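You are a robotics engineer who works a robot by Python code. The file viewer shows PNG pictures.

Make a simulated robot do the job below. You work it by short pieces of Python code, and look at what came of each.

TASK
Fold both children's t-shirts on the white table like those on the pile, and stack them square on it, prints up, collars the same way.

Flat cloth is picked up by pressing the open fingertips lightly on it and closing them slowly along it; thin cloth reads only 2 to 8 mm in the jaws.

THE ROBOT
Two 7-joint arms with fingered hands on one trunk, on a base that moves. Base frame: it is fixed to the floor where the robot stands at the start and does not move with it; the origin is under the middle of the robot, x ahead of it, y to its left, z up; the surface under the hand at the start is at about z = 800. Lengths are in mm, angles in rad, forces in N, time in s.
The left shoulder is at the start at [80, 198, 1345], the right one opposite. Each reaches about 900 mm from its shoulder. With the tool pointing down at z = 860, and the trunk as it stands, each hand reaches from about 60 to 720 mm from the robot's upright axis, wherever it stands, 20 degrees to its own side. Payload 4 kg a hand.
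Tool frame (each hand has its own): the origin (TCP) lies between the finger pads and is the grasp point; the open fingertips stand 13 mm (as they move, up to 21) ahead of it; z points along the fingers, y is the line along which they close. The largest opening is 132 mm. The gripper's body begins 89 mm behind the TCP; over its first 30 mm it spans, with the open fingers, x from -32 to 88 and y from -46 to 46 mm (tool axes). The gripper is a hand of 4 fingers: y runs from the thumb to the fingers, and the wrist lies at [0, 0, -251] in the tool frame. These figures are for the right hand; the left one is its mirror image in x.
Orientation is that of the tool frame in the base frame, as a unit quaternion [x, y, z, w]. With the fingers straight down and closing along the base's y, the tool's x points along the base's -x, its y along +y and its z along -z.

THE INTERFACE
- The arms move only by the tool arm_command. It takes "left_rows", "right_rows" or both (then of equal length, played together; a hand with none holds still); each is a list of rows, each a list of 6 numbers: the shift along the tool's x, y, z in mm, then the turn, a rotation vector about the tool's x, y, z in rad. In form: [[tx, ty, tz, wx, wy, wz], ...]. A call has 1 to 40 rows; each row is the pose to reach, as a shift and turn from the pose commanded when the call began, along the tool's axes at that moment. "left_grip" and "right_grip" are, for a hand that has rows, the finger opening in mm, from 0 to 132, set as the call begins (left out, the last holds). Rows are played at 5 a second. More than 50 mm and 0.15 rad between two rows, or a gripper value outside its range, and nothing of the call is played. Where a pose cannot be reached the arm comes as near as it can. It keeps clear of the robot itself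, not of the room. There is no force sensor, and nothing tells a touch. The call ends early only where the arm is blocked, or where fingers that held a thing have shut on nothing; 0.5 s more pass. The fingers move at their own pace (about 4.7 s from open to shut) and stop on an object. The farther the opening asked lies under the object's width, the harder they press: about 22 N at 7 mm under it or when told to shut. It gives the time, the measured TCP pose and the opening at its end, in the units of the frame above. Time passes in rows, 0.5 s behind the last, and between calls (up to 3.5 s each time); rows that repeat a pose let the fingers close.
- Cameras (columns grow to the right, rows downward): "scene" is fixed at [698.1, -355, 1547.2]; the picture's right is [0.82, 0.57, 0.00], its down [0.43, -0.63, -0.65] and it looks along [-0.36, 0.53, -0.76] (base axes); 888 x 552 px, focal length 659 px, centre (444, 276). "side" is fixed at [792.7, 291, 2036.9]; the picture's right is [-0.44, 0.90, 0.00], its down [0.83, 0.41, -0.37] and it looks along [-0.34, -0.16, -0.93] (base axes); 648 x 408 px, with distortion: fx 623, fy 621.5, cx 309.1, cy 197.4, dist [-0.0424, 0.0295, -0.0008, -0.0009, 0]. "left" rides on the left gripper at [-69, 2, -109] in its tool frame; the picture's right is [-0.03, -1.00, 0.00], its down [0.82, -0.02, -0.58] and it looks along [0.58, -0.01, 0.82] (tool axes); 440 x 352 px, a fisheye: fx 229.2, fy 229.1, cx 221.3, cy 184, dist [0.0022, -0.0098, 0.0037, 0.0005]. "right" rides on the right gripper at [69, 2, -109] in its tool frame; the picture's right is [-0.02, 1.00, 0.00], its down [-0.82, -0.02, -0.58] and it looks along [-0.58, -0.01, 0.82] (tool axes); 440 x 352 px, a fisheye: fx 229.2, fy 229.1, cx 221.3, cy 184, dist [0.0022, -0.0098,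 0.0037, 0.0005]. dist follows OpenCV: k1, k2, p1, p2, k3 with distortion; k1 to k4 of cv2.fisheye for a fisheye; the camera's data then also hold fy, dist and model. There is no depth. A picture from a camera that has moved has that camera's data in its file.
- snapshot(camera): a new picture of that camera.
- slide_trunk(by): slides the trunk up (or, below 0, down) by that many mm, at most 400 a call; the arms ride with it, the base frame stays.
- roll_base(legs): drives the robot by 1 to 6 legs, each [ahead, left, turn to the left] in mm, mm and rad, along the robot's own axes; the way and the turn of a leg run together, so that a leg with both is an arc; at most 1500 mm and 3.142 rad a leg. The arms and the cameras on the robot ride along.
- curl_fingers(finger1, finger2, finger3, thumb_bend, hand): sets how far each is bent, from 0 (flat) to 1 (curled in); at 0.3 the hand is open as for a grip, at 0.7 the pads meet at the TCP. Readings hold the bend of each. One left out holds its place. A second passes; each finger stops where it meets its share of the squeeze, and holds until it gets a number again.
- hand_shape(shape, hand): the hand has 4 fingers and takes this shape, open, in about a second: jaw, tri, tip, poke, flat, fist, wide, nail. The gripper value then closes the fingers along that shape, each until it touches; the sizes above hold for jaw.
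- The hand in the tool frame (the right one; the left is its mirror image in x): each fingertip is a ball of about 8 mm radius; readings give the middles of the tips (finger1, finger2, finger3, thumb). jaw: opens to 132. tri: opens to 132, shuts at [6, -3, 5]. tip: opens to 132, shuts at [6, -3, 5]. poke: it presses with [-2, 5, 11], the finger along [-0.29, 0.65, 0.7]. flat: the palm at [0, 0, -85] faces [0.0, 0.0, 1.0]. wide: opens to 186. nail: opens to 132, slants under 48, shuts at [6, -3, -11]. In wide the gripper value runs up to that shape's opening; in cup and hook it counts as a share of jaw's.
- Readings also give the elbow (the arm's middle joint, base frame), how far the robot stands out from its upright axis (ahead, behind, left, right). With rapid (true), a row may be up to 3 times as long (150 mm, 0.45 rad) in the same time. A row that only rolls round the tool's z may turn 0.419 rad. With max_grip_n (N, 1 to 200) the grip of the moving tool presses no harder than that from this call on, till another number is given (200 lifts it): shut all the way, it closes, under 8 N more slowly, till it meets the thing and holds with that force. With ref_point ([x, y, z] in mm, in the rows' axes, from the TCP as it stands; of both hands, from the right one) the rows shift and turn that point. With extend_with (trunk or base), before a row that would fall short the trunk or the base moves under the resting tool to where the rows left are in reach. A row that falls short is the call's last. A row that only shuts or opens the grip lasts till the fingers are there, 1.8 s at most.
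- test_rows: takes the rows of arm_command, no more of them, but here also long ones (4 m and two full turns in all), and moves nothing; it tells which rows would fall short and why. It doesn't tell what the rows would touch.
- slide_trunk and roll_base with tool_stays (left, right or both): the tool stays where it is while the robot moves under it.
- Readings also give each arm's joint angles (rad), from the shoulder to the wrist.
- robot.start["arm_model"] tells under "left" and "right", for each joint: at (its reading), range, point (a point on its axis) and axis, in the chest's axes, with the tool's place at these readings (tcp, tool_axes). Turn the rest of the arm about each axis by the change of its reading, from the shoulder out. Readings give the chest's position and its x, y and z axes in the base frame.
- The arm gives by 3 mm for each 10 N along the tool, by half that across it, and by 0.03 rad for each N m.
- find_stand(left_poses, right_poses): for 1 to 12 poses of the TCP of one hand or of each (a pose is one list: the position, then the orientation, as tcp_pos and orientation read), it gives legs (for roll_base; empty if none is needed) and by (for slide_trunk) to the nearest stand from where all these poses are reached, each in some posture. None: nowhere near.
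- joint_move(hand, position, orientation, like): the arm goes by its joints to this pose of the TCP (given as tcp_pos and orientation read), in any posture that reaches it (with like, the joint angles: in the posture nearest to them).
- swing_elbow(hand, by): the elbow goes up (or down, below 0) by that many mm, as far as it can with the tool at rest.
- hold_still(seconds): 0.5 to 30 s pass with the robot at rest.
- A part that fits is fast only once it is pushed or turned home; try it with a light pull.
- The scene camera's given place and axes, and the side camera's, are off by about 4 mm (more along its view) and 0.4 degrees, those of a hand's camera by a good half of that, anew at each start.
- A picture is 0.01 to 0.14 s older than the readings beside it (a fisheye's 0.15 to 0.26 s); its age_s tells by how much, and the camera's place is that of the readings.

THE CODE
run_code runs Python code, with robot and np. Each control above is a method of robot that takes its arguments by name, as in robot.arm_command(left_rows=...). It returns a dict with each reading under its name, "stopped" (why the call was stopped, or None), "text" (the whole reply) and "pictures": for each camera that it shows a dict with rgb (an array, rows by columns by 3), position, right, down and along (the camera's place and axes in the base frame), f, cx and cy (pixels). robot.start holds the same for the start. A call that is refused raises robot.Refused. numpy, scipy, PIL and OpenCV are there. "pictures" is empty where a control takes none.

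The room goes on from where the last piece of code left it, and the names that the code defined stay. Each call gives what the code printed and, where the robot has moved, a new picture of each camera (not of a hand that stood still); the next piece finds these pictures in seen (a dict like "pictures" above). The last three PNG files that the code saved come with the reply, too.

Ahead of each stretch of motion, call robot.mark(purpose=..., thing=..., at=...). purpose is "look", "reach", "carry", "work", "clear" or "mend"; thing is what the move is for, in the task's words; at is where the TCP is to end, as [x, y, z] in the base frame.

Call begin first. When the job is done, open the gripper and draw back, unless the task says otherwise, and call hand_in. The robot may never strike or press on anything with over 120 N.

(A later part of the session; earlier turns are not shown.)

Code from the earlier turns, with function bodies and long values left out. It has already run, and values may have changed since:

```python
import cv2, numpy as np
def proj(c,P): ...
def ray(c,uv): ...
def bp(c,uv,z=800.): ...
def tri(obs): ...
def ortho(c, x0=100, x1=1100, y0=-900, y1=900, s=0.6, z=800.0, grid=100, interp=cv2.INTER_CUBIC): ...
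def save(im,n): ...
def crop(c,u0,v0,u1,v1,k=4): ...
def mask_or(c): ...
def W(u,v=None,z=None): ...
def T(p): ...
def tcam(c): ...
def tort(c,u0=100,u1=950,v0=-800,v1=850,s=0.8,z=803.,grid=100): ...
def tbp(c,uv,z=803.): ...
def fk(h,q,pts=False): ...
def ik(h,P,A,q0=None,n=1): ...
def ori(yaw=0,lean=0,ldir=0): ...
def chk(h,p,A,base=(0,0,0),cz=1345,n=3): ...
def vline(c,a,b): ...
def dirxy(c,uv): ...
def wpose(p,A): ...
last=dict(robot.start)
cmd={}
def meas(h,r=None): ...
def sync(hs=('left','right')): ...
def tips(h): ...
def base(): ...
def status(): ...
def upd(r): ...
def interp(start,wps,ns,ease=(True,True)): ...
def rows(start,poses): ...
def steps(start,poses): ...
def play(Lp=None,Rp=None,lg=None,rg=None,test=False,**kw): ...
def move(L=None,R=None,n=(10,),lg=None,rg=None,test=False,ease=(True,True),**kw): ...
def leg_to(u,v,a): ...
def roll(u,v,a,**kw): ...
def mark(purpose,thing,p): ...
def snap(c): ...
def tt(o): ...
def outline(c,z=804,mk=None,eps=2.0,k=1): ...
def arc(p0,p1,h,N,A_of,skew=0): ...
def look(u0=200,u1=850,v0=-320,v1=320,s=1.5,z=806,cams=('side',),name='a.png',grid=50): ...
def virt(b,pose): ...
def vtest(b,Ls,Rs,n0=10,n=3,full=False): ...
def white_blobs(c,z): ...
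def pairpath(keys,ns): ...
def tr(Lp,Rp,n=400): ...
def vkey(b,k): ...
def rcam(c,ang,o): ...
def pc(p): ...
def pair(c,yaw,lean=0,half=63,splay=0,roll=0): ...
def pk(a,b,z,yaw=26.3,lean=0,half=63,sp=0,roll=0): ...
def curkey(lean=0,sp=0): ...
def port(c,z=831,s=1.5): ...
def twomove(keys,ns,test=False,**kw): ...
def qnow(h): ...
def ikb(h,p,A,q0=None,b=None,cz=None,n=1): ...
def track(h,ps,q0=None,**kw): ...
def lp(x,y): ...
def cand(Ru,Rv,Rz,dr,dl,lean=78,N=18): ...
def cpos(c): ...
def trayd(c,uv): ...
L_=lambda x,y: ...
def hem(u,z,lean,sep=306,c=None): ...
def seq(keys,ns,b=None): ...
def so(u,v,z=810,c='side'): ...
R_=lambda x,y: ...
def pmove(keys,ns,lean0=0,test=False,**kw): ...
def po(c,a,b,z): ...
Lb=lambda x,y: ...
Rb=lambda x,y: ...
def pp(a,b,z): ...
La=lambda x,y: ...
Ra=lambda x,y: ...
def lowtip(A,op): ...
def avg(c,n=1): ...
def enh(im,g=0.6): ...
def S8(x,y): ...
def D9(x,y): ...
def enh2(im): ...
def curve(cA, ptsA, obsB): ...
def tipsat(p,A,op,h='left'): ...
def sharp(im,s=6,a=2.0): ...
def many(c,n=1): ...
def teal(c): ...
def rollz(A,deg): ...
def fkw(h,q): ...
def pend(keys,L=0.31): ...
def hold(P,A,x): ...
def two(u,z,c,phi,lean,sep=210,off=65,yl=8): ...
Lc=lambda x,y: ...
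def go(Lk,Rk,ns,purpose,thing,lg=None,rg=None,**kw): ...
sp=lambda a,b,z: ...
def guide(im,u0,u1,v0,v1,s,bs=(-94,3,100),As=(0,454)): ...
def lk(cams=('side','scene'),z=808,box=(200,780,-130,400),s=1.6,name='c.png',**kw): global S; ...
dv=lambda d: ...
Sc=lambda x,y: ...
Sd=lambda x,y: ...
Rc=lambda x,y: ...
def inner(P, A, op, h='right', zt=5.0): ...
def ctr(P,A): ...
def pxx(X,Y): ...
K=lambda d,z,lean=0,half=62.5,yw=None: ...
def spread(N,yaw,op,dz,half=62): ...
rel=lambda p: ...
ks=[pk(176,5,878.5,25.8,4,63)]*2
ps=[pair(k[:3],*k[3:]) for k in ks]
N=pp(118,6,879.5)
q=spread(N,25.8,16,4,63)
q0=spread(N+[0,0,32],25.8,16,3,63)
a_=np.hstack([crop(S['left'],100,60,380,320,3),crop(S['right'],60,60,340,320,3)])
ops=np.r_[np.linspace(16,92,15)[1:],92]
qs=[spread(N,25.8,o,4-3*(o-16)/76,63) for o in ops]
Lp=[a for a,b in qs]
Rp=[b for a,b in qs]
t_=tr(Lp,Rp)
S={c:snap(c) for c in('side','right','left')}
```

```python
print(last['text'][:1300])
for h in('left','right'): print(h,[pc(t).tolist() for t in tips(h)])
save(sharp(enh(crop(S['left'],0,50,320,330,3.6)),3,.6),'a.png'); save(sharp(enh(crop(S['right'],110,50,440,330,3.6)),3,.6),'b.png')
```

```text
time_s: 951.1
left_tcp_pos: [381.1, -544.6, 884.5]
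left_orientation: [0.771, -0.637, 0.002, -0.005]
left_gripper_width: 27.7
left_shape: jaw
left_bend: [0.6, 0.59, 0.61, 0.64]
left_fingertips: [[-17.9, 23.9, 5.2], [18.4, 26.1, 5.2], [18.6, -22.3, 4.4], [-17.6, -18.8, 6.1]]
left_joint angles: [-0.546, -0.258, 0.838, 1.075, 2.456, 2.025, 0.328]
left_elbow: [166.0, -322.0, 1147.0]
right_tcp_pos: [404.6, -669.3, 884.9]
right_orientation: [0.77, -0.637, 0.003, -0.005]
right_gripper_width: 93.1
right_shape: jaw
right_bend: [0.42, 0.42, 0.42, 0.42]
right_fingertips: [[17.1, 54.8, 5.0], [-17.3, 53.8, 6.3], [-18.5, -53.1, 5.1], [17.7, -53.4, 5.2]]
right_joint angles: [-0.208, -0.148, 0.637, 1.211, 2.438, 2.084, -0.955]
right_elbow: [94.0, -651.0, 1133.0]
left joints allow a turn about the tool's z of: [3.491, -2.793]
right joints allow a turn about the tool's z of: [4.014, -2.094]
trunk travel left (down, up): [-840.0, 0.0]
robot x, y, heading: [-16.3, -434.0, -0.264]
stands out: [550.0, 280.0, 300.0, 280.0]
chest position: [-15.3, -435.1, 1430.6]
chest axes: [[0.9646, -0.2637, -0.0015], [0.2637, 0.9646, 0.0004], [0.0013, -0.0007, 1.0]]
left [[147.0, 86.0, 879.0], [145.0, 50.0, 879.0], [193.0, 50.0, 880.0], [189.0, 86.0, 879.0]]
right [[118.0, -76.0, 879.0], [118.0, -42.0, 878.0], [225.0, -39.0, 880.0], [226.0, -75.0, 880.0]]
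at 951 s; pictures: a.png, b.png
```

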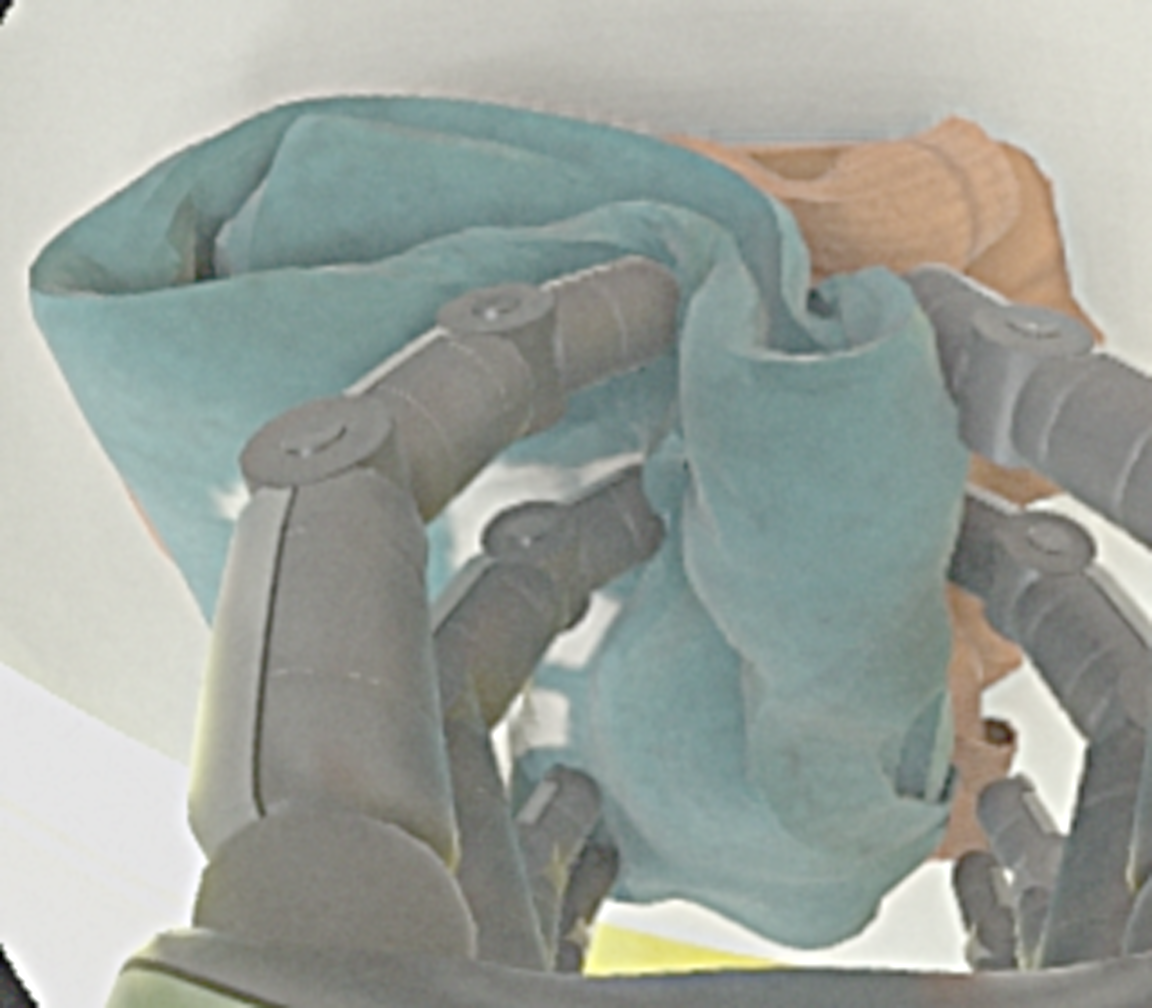

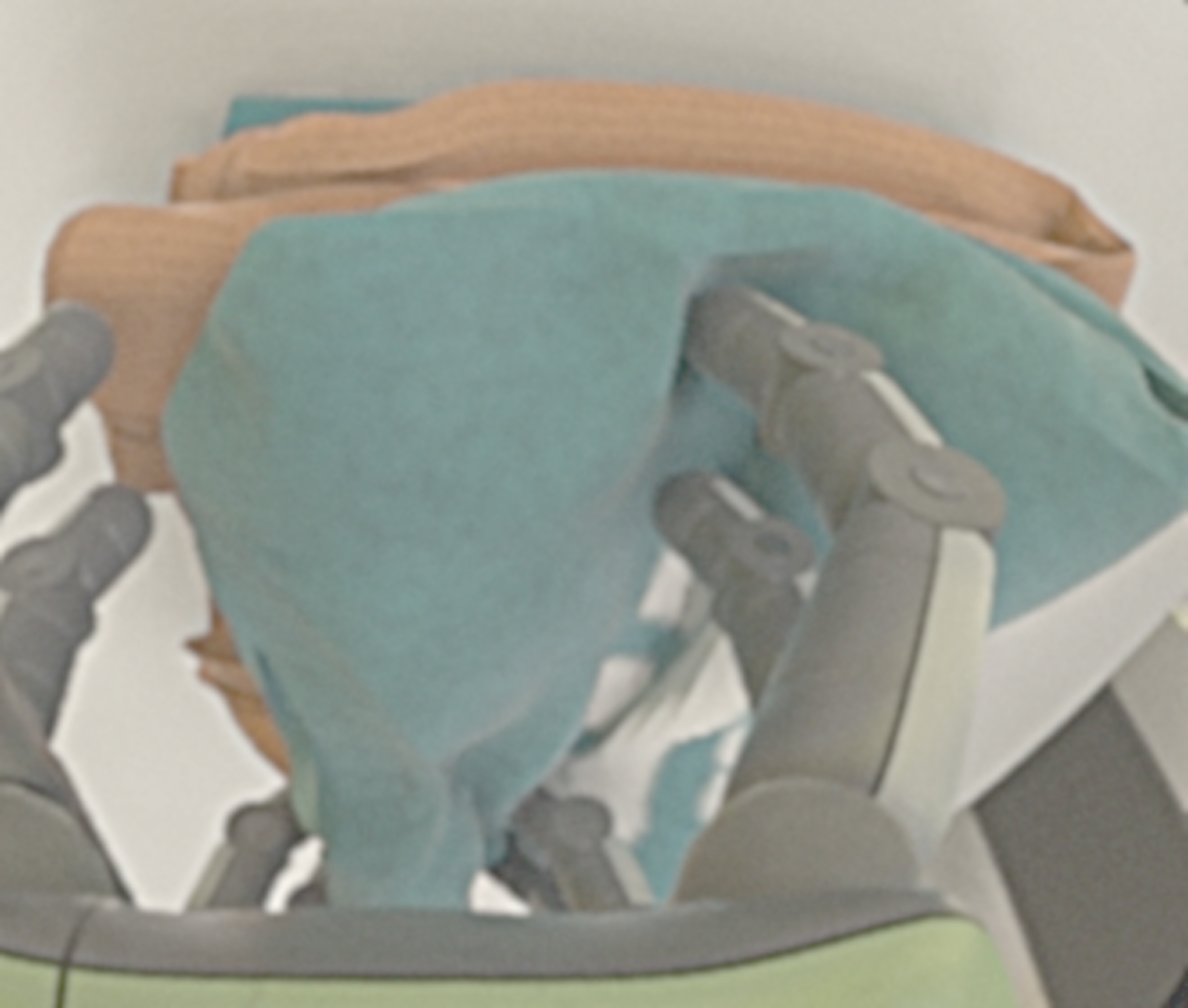

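```python
rr=robot.snapshot(camera='left'); print({k:v for k,v in rr.items() if k not in('pictures','text')} if 'left_bend' in rr else rr['text'][:400])
print(np.abs(rr['pictures']['left']['rgb'].astype(int)-S['left']['rgb']).mean())
```

```text
taken
7.110556559917355
at 955 s; pictures: none, as the robot has not moved
```

```python
c1=snap('left'); c2=snap('left')
print(np.abs(c1['rgb'].astype(int)-c2['rgb']).mean(),np.abs(c1['rgb'].astype(int)-S['left']['rgb']).mean())
save(enh(np.hstack([crop(S['left'],60,50,380,330,2.8),crop(c1,60,50,380,330,2.8)])),'a.png')
```

```text
1.7845105888429753 2.3687822830578513
at 959 s; pictures: a.png
```

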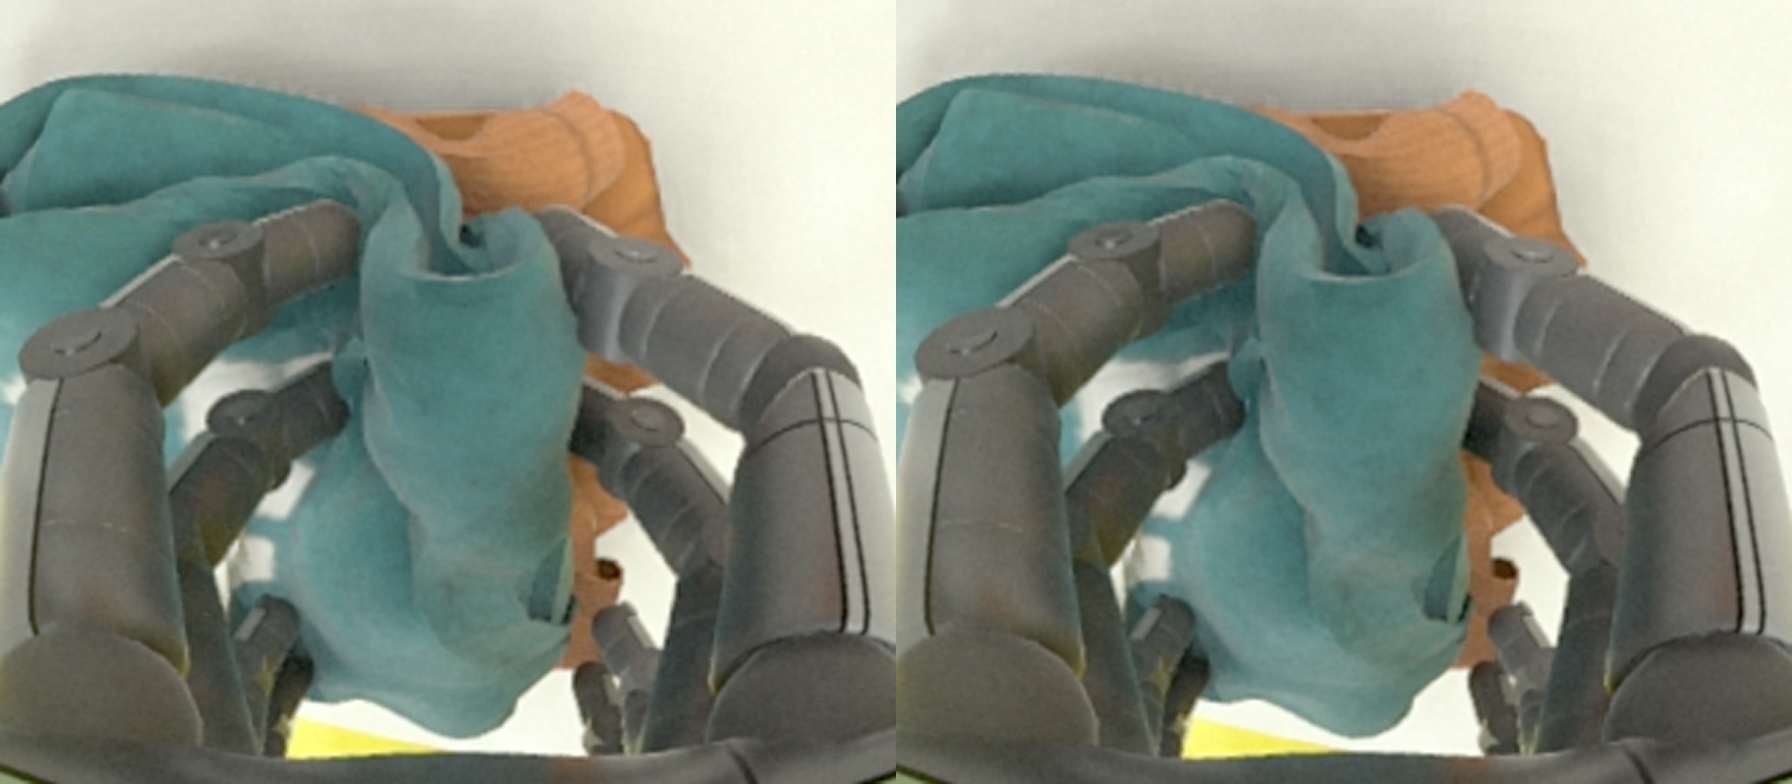

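```python
mark('mend','teal t-shirt on the pile, draw its top layer back',cmd['left'][0])
r=move([(cmd['left'][0],None)],None,n=(12,),lg=88); status(); print(last['left_bend'],last['left_fingertips'])
S={c:snap(c) for c in('side','right','left')}
save(enh(np.hstack([crop(S['left'],0,50,360,330,2.6),crop(S['right'],80,50,440,330,2.6)])),'b.png')
save(np.hstack([port(S['left'],878,2),port(S['right'],878,2),port(S['side'],878,2)]),'a.png')
save(sharp(enh(crop(S['side'],0,0,130,130,7)),7,.6),'c.png')
```

```text
t 961.8 stopped None base [ 9.62440e+01 -4.23508e+02 -3.00000e-03] chest z 1430.6
left [ 508.9 -427.9  885. ] err [ 0.4 -1.4  0. ] 0.005 grip 88.4 tipz [879.  878.9 879.4 880.4] q [-0.55 -0.26  0.84  1.08  2.45  2.02  0.33]
right [ 563.9 -541.7  884.3] err [ 0.5 -1.8 -0.7] 0.003 grip 93.1 tipz [878.6 877.4 879.8 879.7] q [-0.21 -0.15  0.64  1.21  2.44  2.08 -0.95]
[0.43, 0.43, 0.43, 0.43] [[-18.1, 53.2, 5.4], [18.4, 51.7, 5.4], [18.2, -52.3, 6.2], [-17.7, -52.6, 5.3]]
at 962 s; pictures: scene, left, side, b.png, a.png, c.png
```

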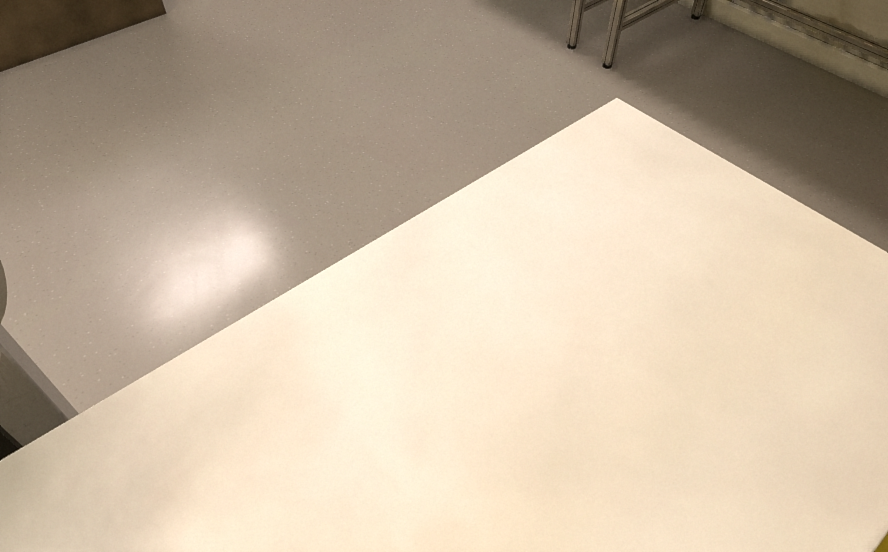

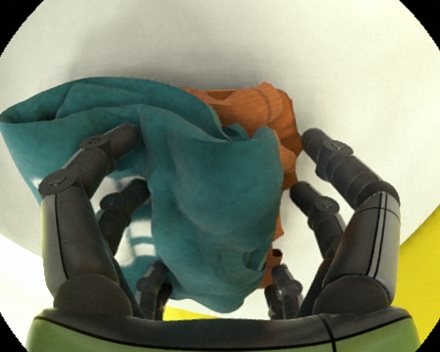

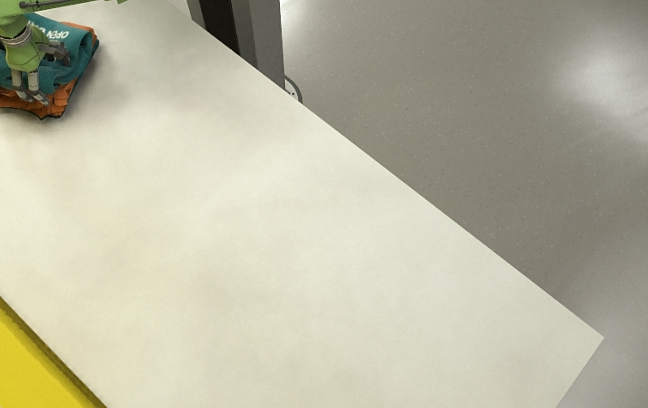

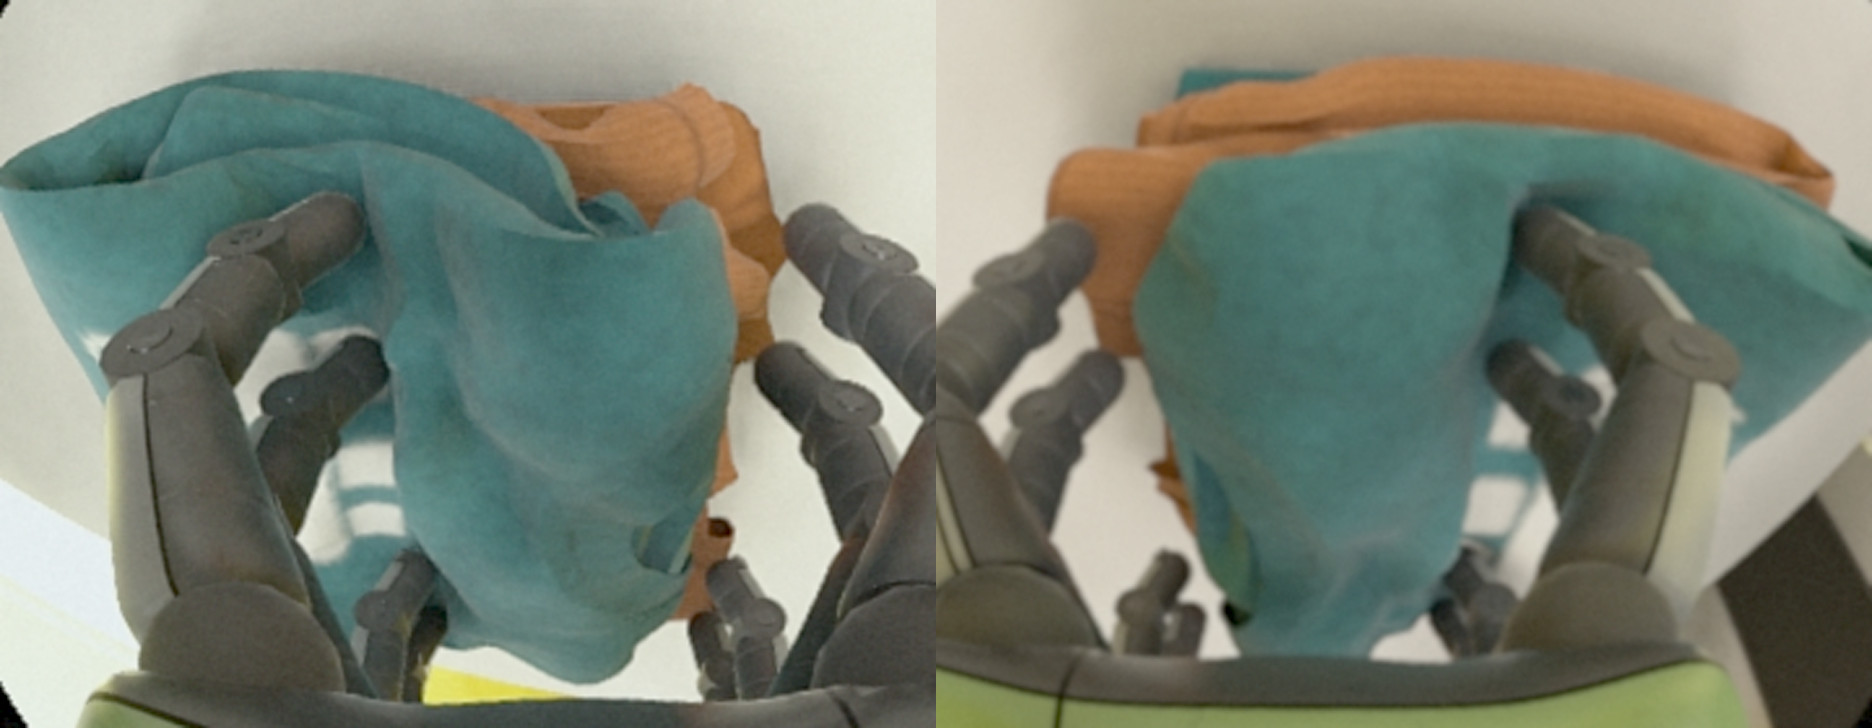

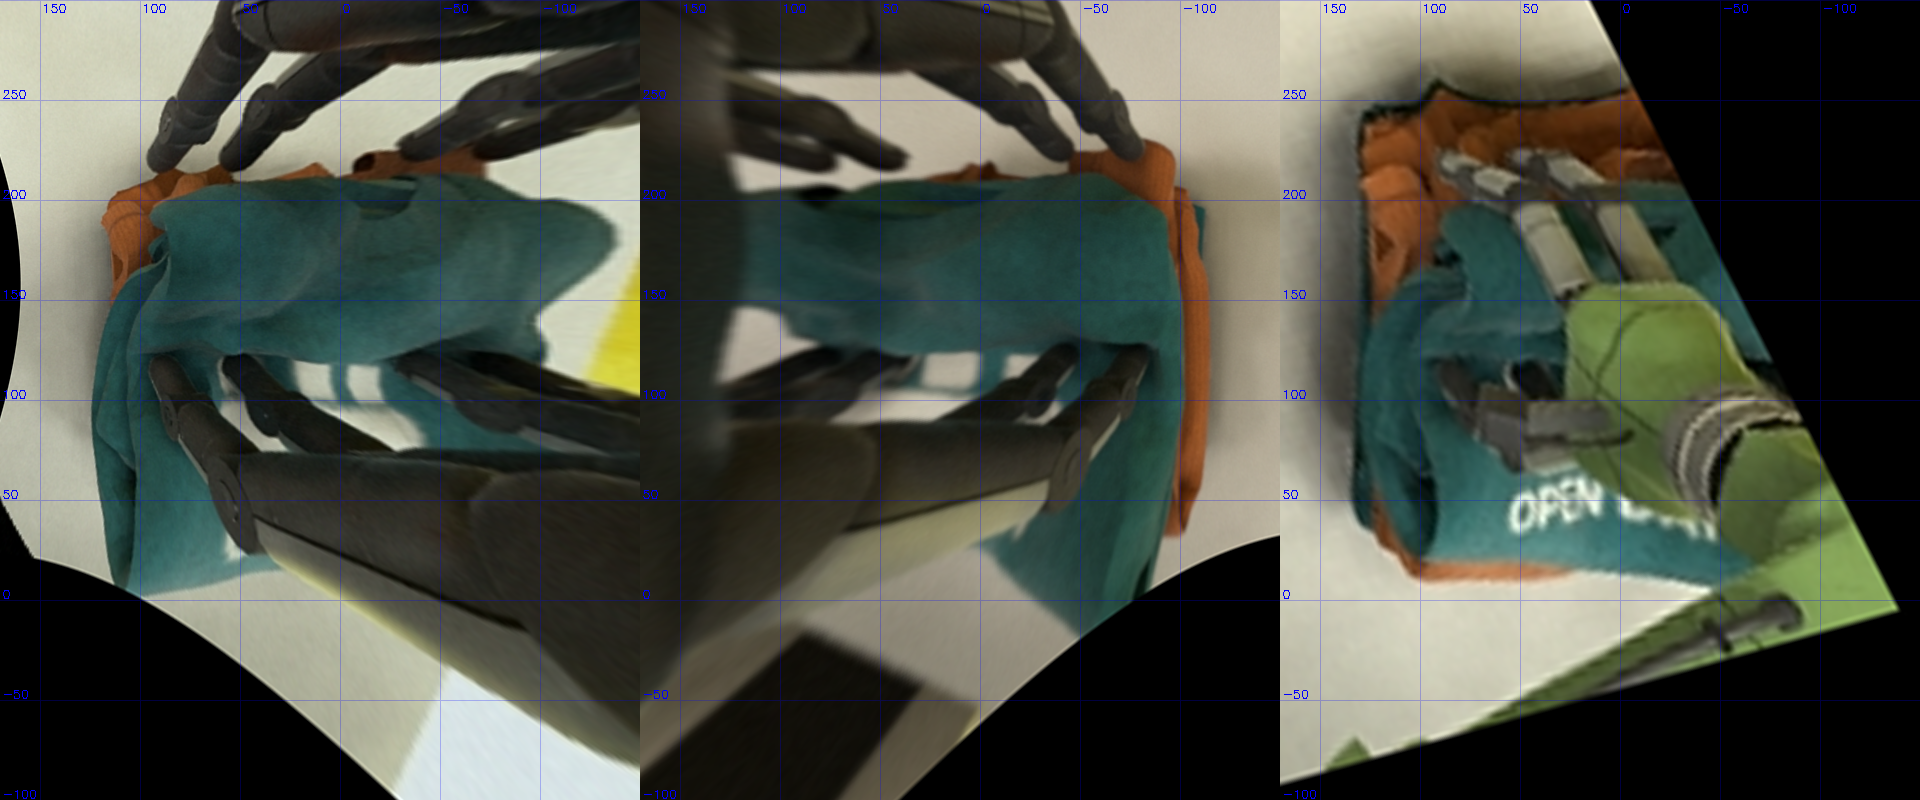

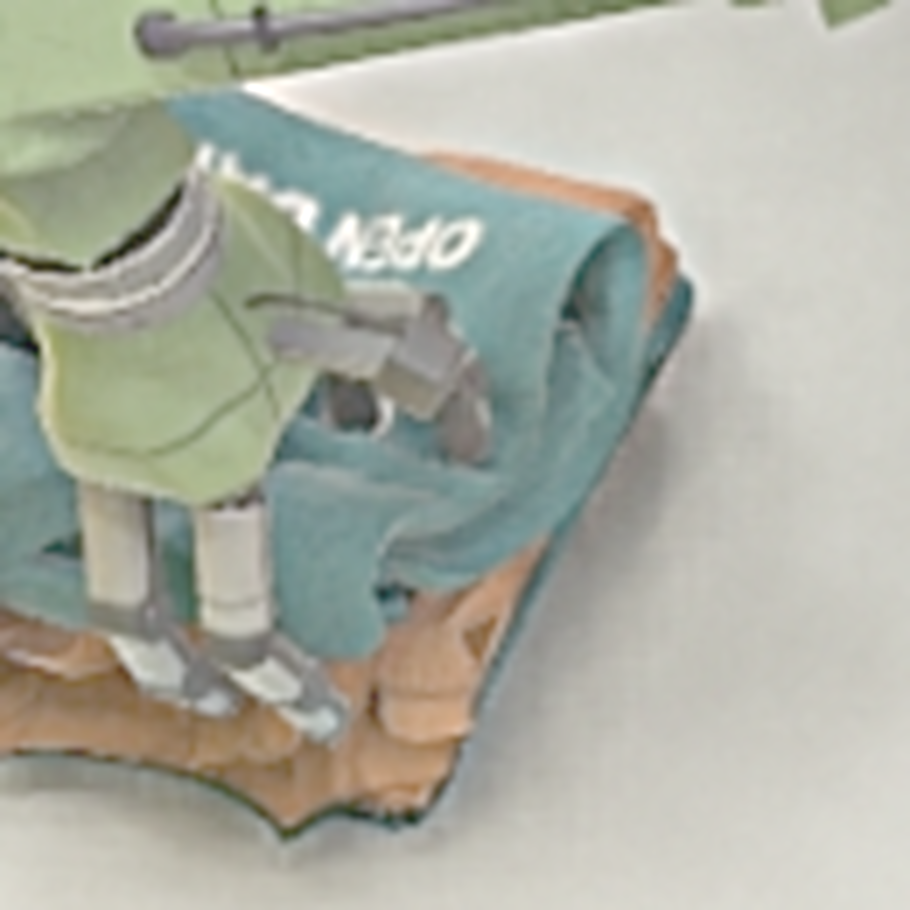

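```python
mark('mend','teal t-shirt on the pile, draw its top layer back',cmd['right'][0]-15*dv(25.8))
r=move([(cmd['left'][0]+[0,0,1.5],None)],[(cmd['right'][0]+[0,0,2],None)],n=(8,),lg=128,rg=128); status()
for h in('left','right'): print(h,[pc(t).tolist() for t in tips(h)])
if min(last['left_gripper_width'],last['right_gripper_width'])>120:
    d=-15*dv(25.8)+[0,0,1]
    move([(cmd['left'][0]+d,None)],[(cmd['right'][0]+d,None)],n=(4,)); status()
S={c:snap(c) for c in('side','right','left')}
save(enh(np.hstack([crop(S['left'],0,50,360,330,2.6),crop(S['right'],80,50,440,330,2.6)])),'b.png')
save(np.hstack([port(S['left'],878,2),port(S['right'],878,2),port(S['side'],878,2)]),'a.png')
save(sharp(enh(crop(S['side'],0,0,130,130,7)),7,.6),'c.png')
```

```text
t 964.4 stopped None base [ 9.62440e+01 -4.23508e+02 -3.00000e-03] chest z 1430.6
left [ 508.6 -427.7  886.1] err [ 0.  -1.3 -0.4] 0.003 grip 127.7 tipz [880.5 880.8 882.6 881.5] q [-0.55 -0.26  0.84  1.08  2.45  2.03  0.32]
right [ 563.7 -541.5  886.1] err [ 0.3 -1.5 -0.9] 0.003 grip 129.4 tipz [879.9 879.2 882.3 880.8] q [-0.21 -0.15  0.64  1.21  2.44  2.09 -0.96]
left [[98.0, 86.0, 881.0], [99.0, 49.0, 881.0], [243.0, 52.0, 883.0], [243.0, 88.0, 882.0]]
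right [[101.0, -77.0, 880.0], [101.0, -41.0, 879.0], [244.0, -38.0, 882.0], [245.0, -74.0, 881.0]]
t 965.6 stopped None base [ 9.62440e+01 -4.23508e+02 -3.00000e-03] chest z 1430.5
left [ 495.3 -433.8  887.2] err [ 0.3 -0.8 -0.3] 0.005 grip 127.1 tipz [880.8 881.7 883.9 882.8] q [-0.58 -0.3   0.85  1.11  2.44  2.04  0.35]
right [ 550.2 -548.5  887.6] err [ 0.3 -2.  -0.4] 0.003 grip 129.4 tipz [881.4 880.7 883.8 882.3] q [-0.2  -0.21  0.66  1.26  2.42  2.11 -0.98]
at 966 s; pictures: scene, right, left, side, b.png, a.png, c.png
```

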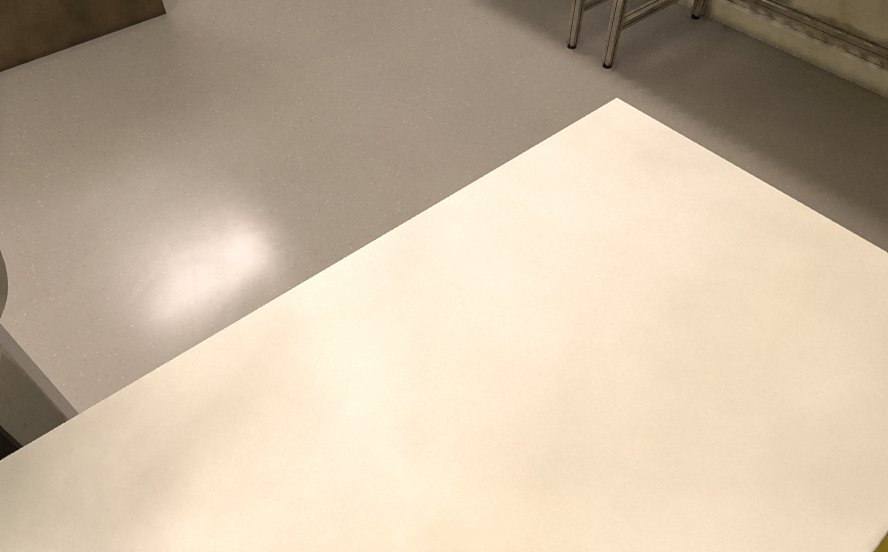

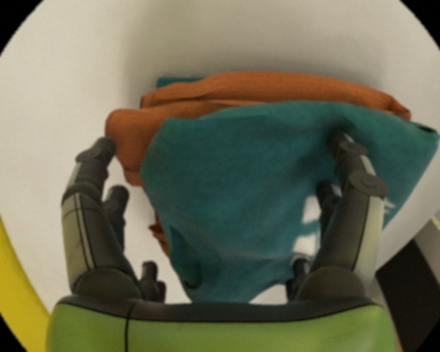

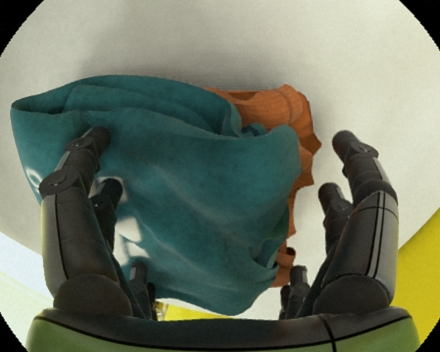

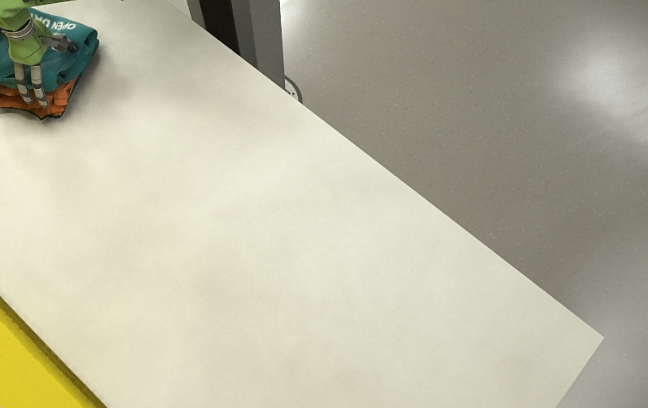

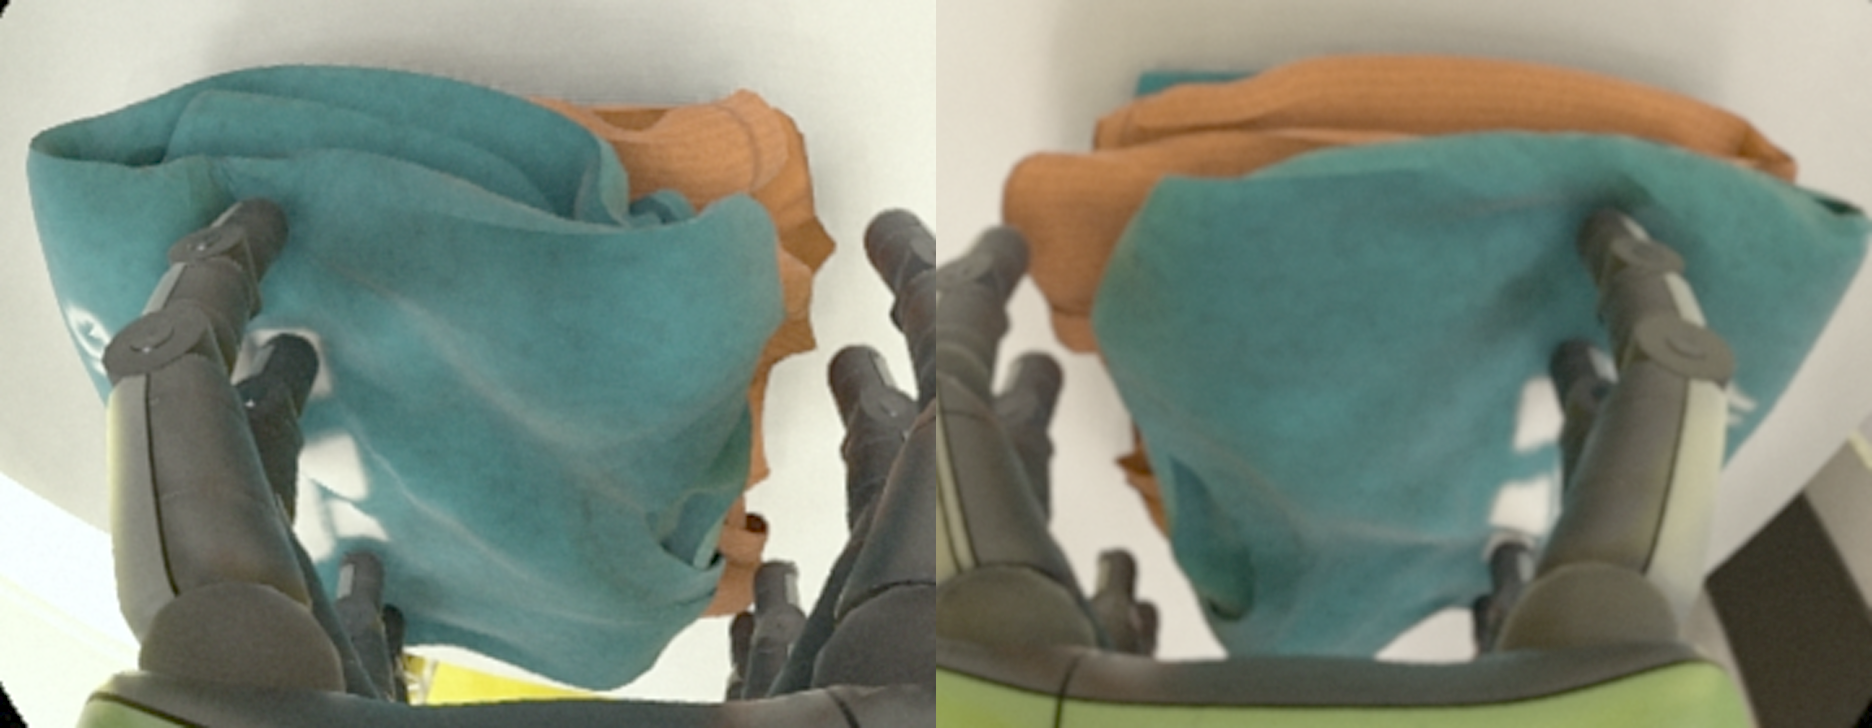

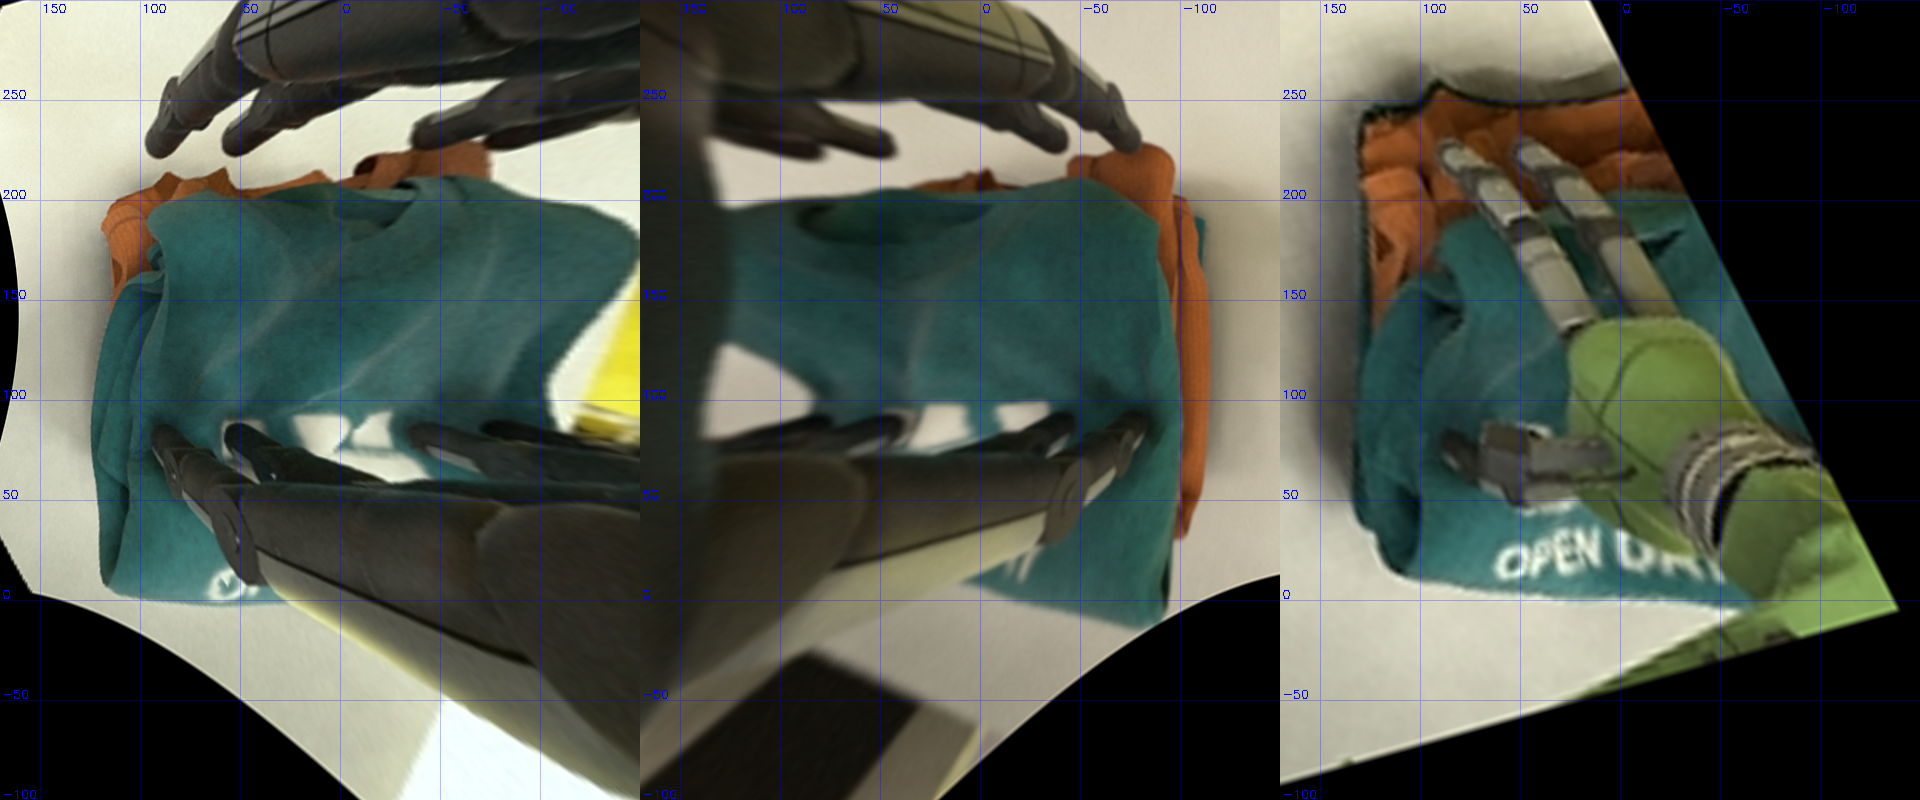

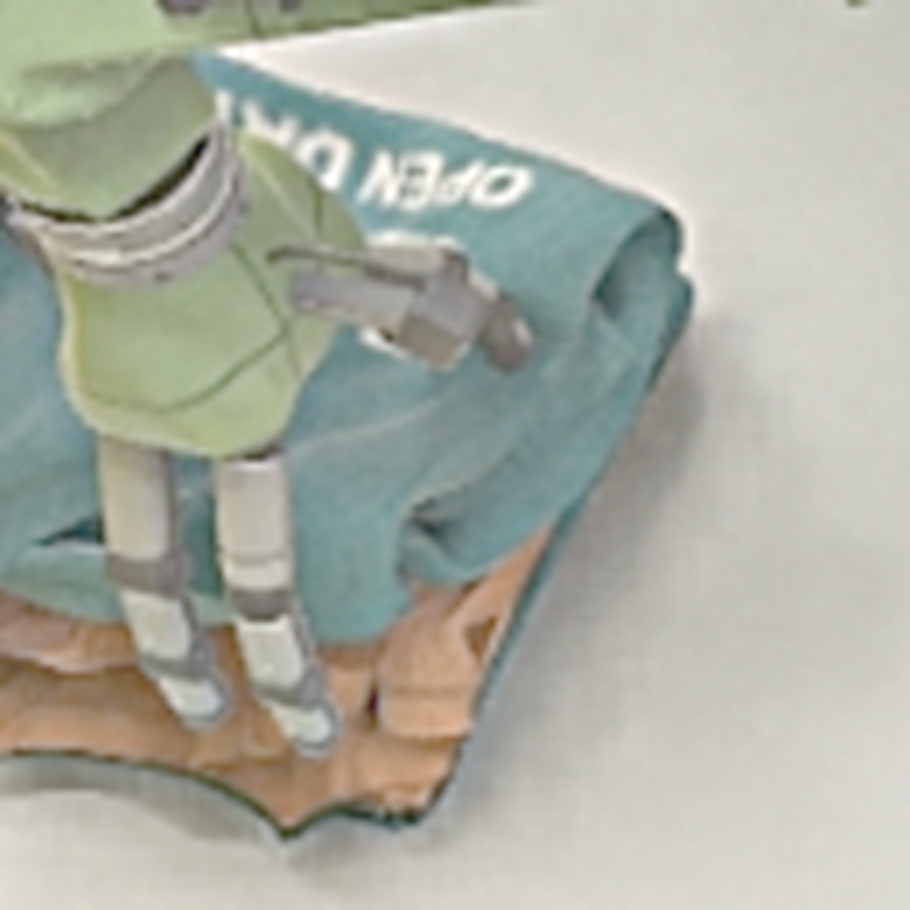

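```python
mark('mend','teal t-shirt on the pile, its collar end',pk(182,-58,882)[:3])
pmove([pk(156,6,922,25.8,-1,63)],(3,))
pmove([pk(166,6,934,25.8,-1,63),pk(182,6,934,25.8,-1,63)],(6,7),lg=50,rg=50)
S={c:snap(c) for c in('side','right','left')}
save(enh(np.hstack([crop(S['left'],80,50,360,310,3.3),crop(S['right'],80,50,360,310,3.3)])),'b.png')
save(np.hstack([port(S['left'],885,2),port(S['right'],885,2),port(S['side'],885,2)]),'a.png')
save(sharp(enh(crop(S['side'],0,0,130,130,7)),7,.6),'c.png')
```

```text
every row is in reach [1.5469e+01 4.0000e-03]
t 967.2 stopped None base [ 9.62440e+01 -4.23508e+02 -3.00000e-03] chest z 1432.9
left [ 494.6 -435.5  921.7] err [ 0.2 -1.6 -0.3] 0.005 grip 127.4 tipz [915.8 916.2 918.4 917.3] q [-0.58 -0.34  0.96  1.12  2.38  2.15  0.29]
right [ 550.  -548.8  921.4] err [ 0.8 -1.4 -0.6] 0.005 grip 129.4 tipz [914.6 913.9 918.2 916.7] q [-0.2  -0.25  0.75  1.3   2.36  2.22 -1.05]
every row is in reach [3.357 0.   ]
t 971.0 stopped None base [ 9.62440e+01 -4.23508e+02 -3.00000e-03] chest z 1432.9
left [ 517.8 -424.3  933.8] err [-0.2 -1.4 -0.2] 0.005 grip 49.8 tipz [928.3 927.2 929.  929.8] q [-0.53 -0.3   0.98  1.07  2.36  2.18  0.22]
right [ 573.2 -538.1  933.8] err [ 0.3 -1.8 -0.2] 0.004 grip 49.2 tipz [927.8 927.7 930.1 928.9] q [-0.21 -0.16  0.75  1.22  2.34  2.25 -1.05]
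at 971 s; pictures: scene, right, left, side, b.png, a.png, c.png
```

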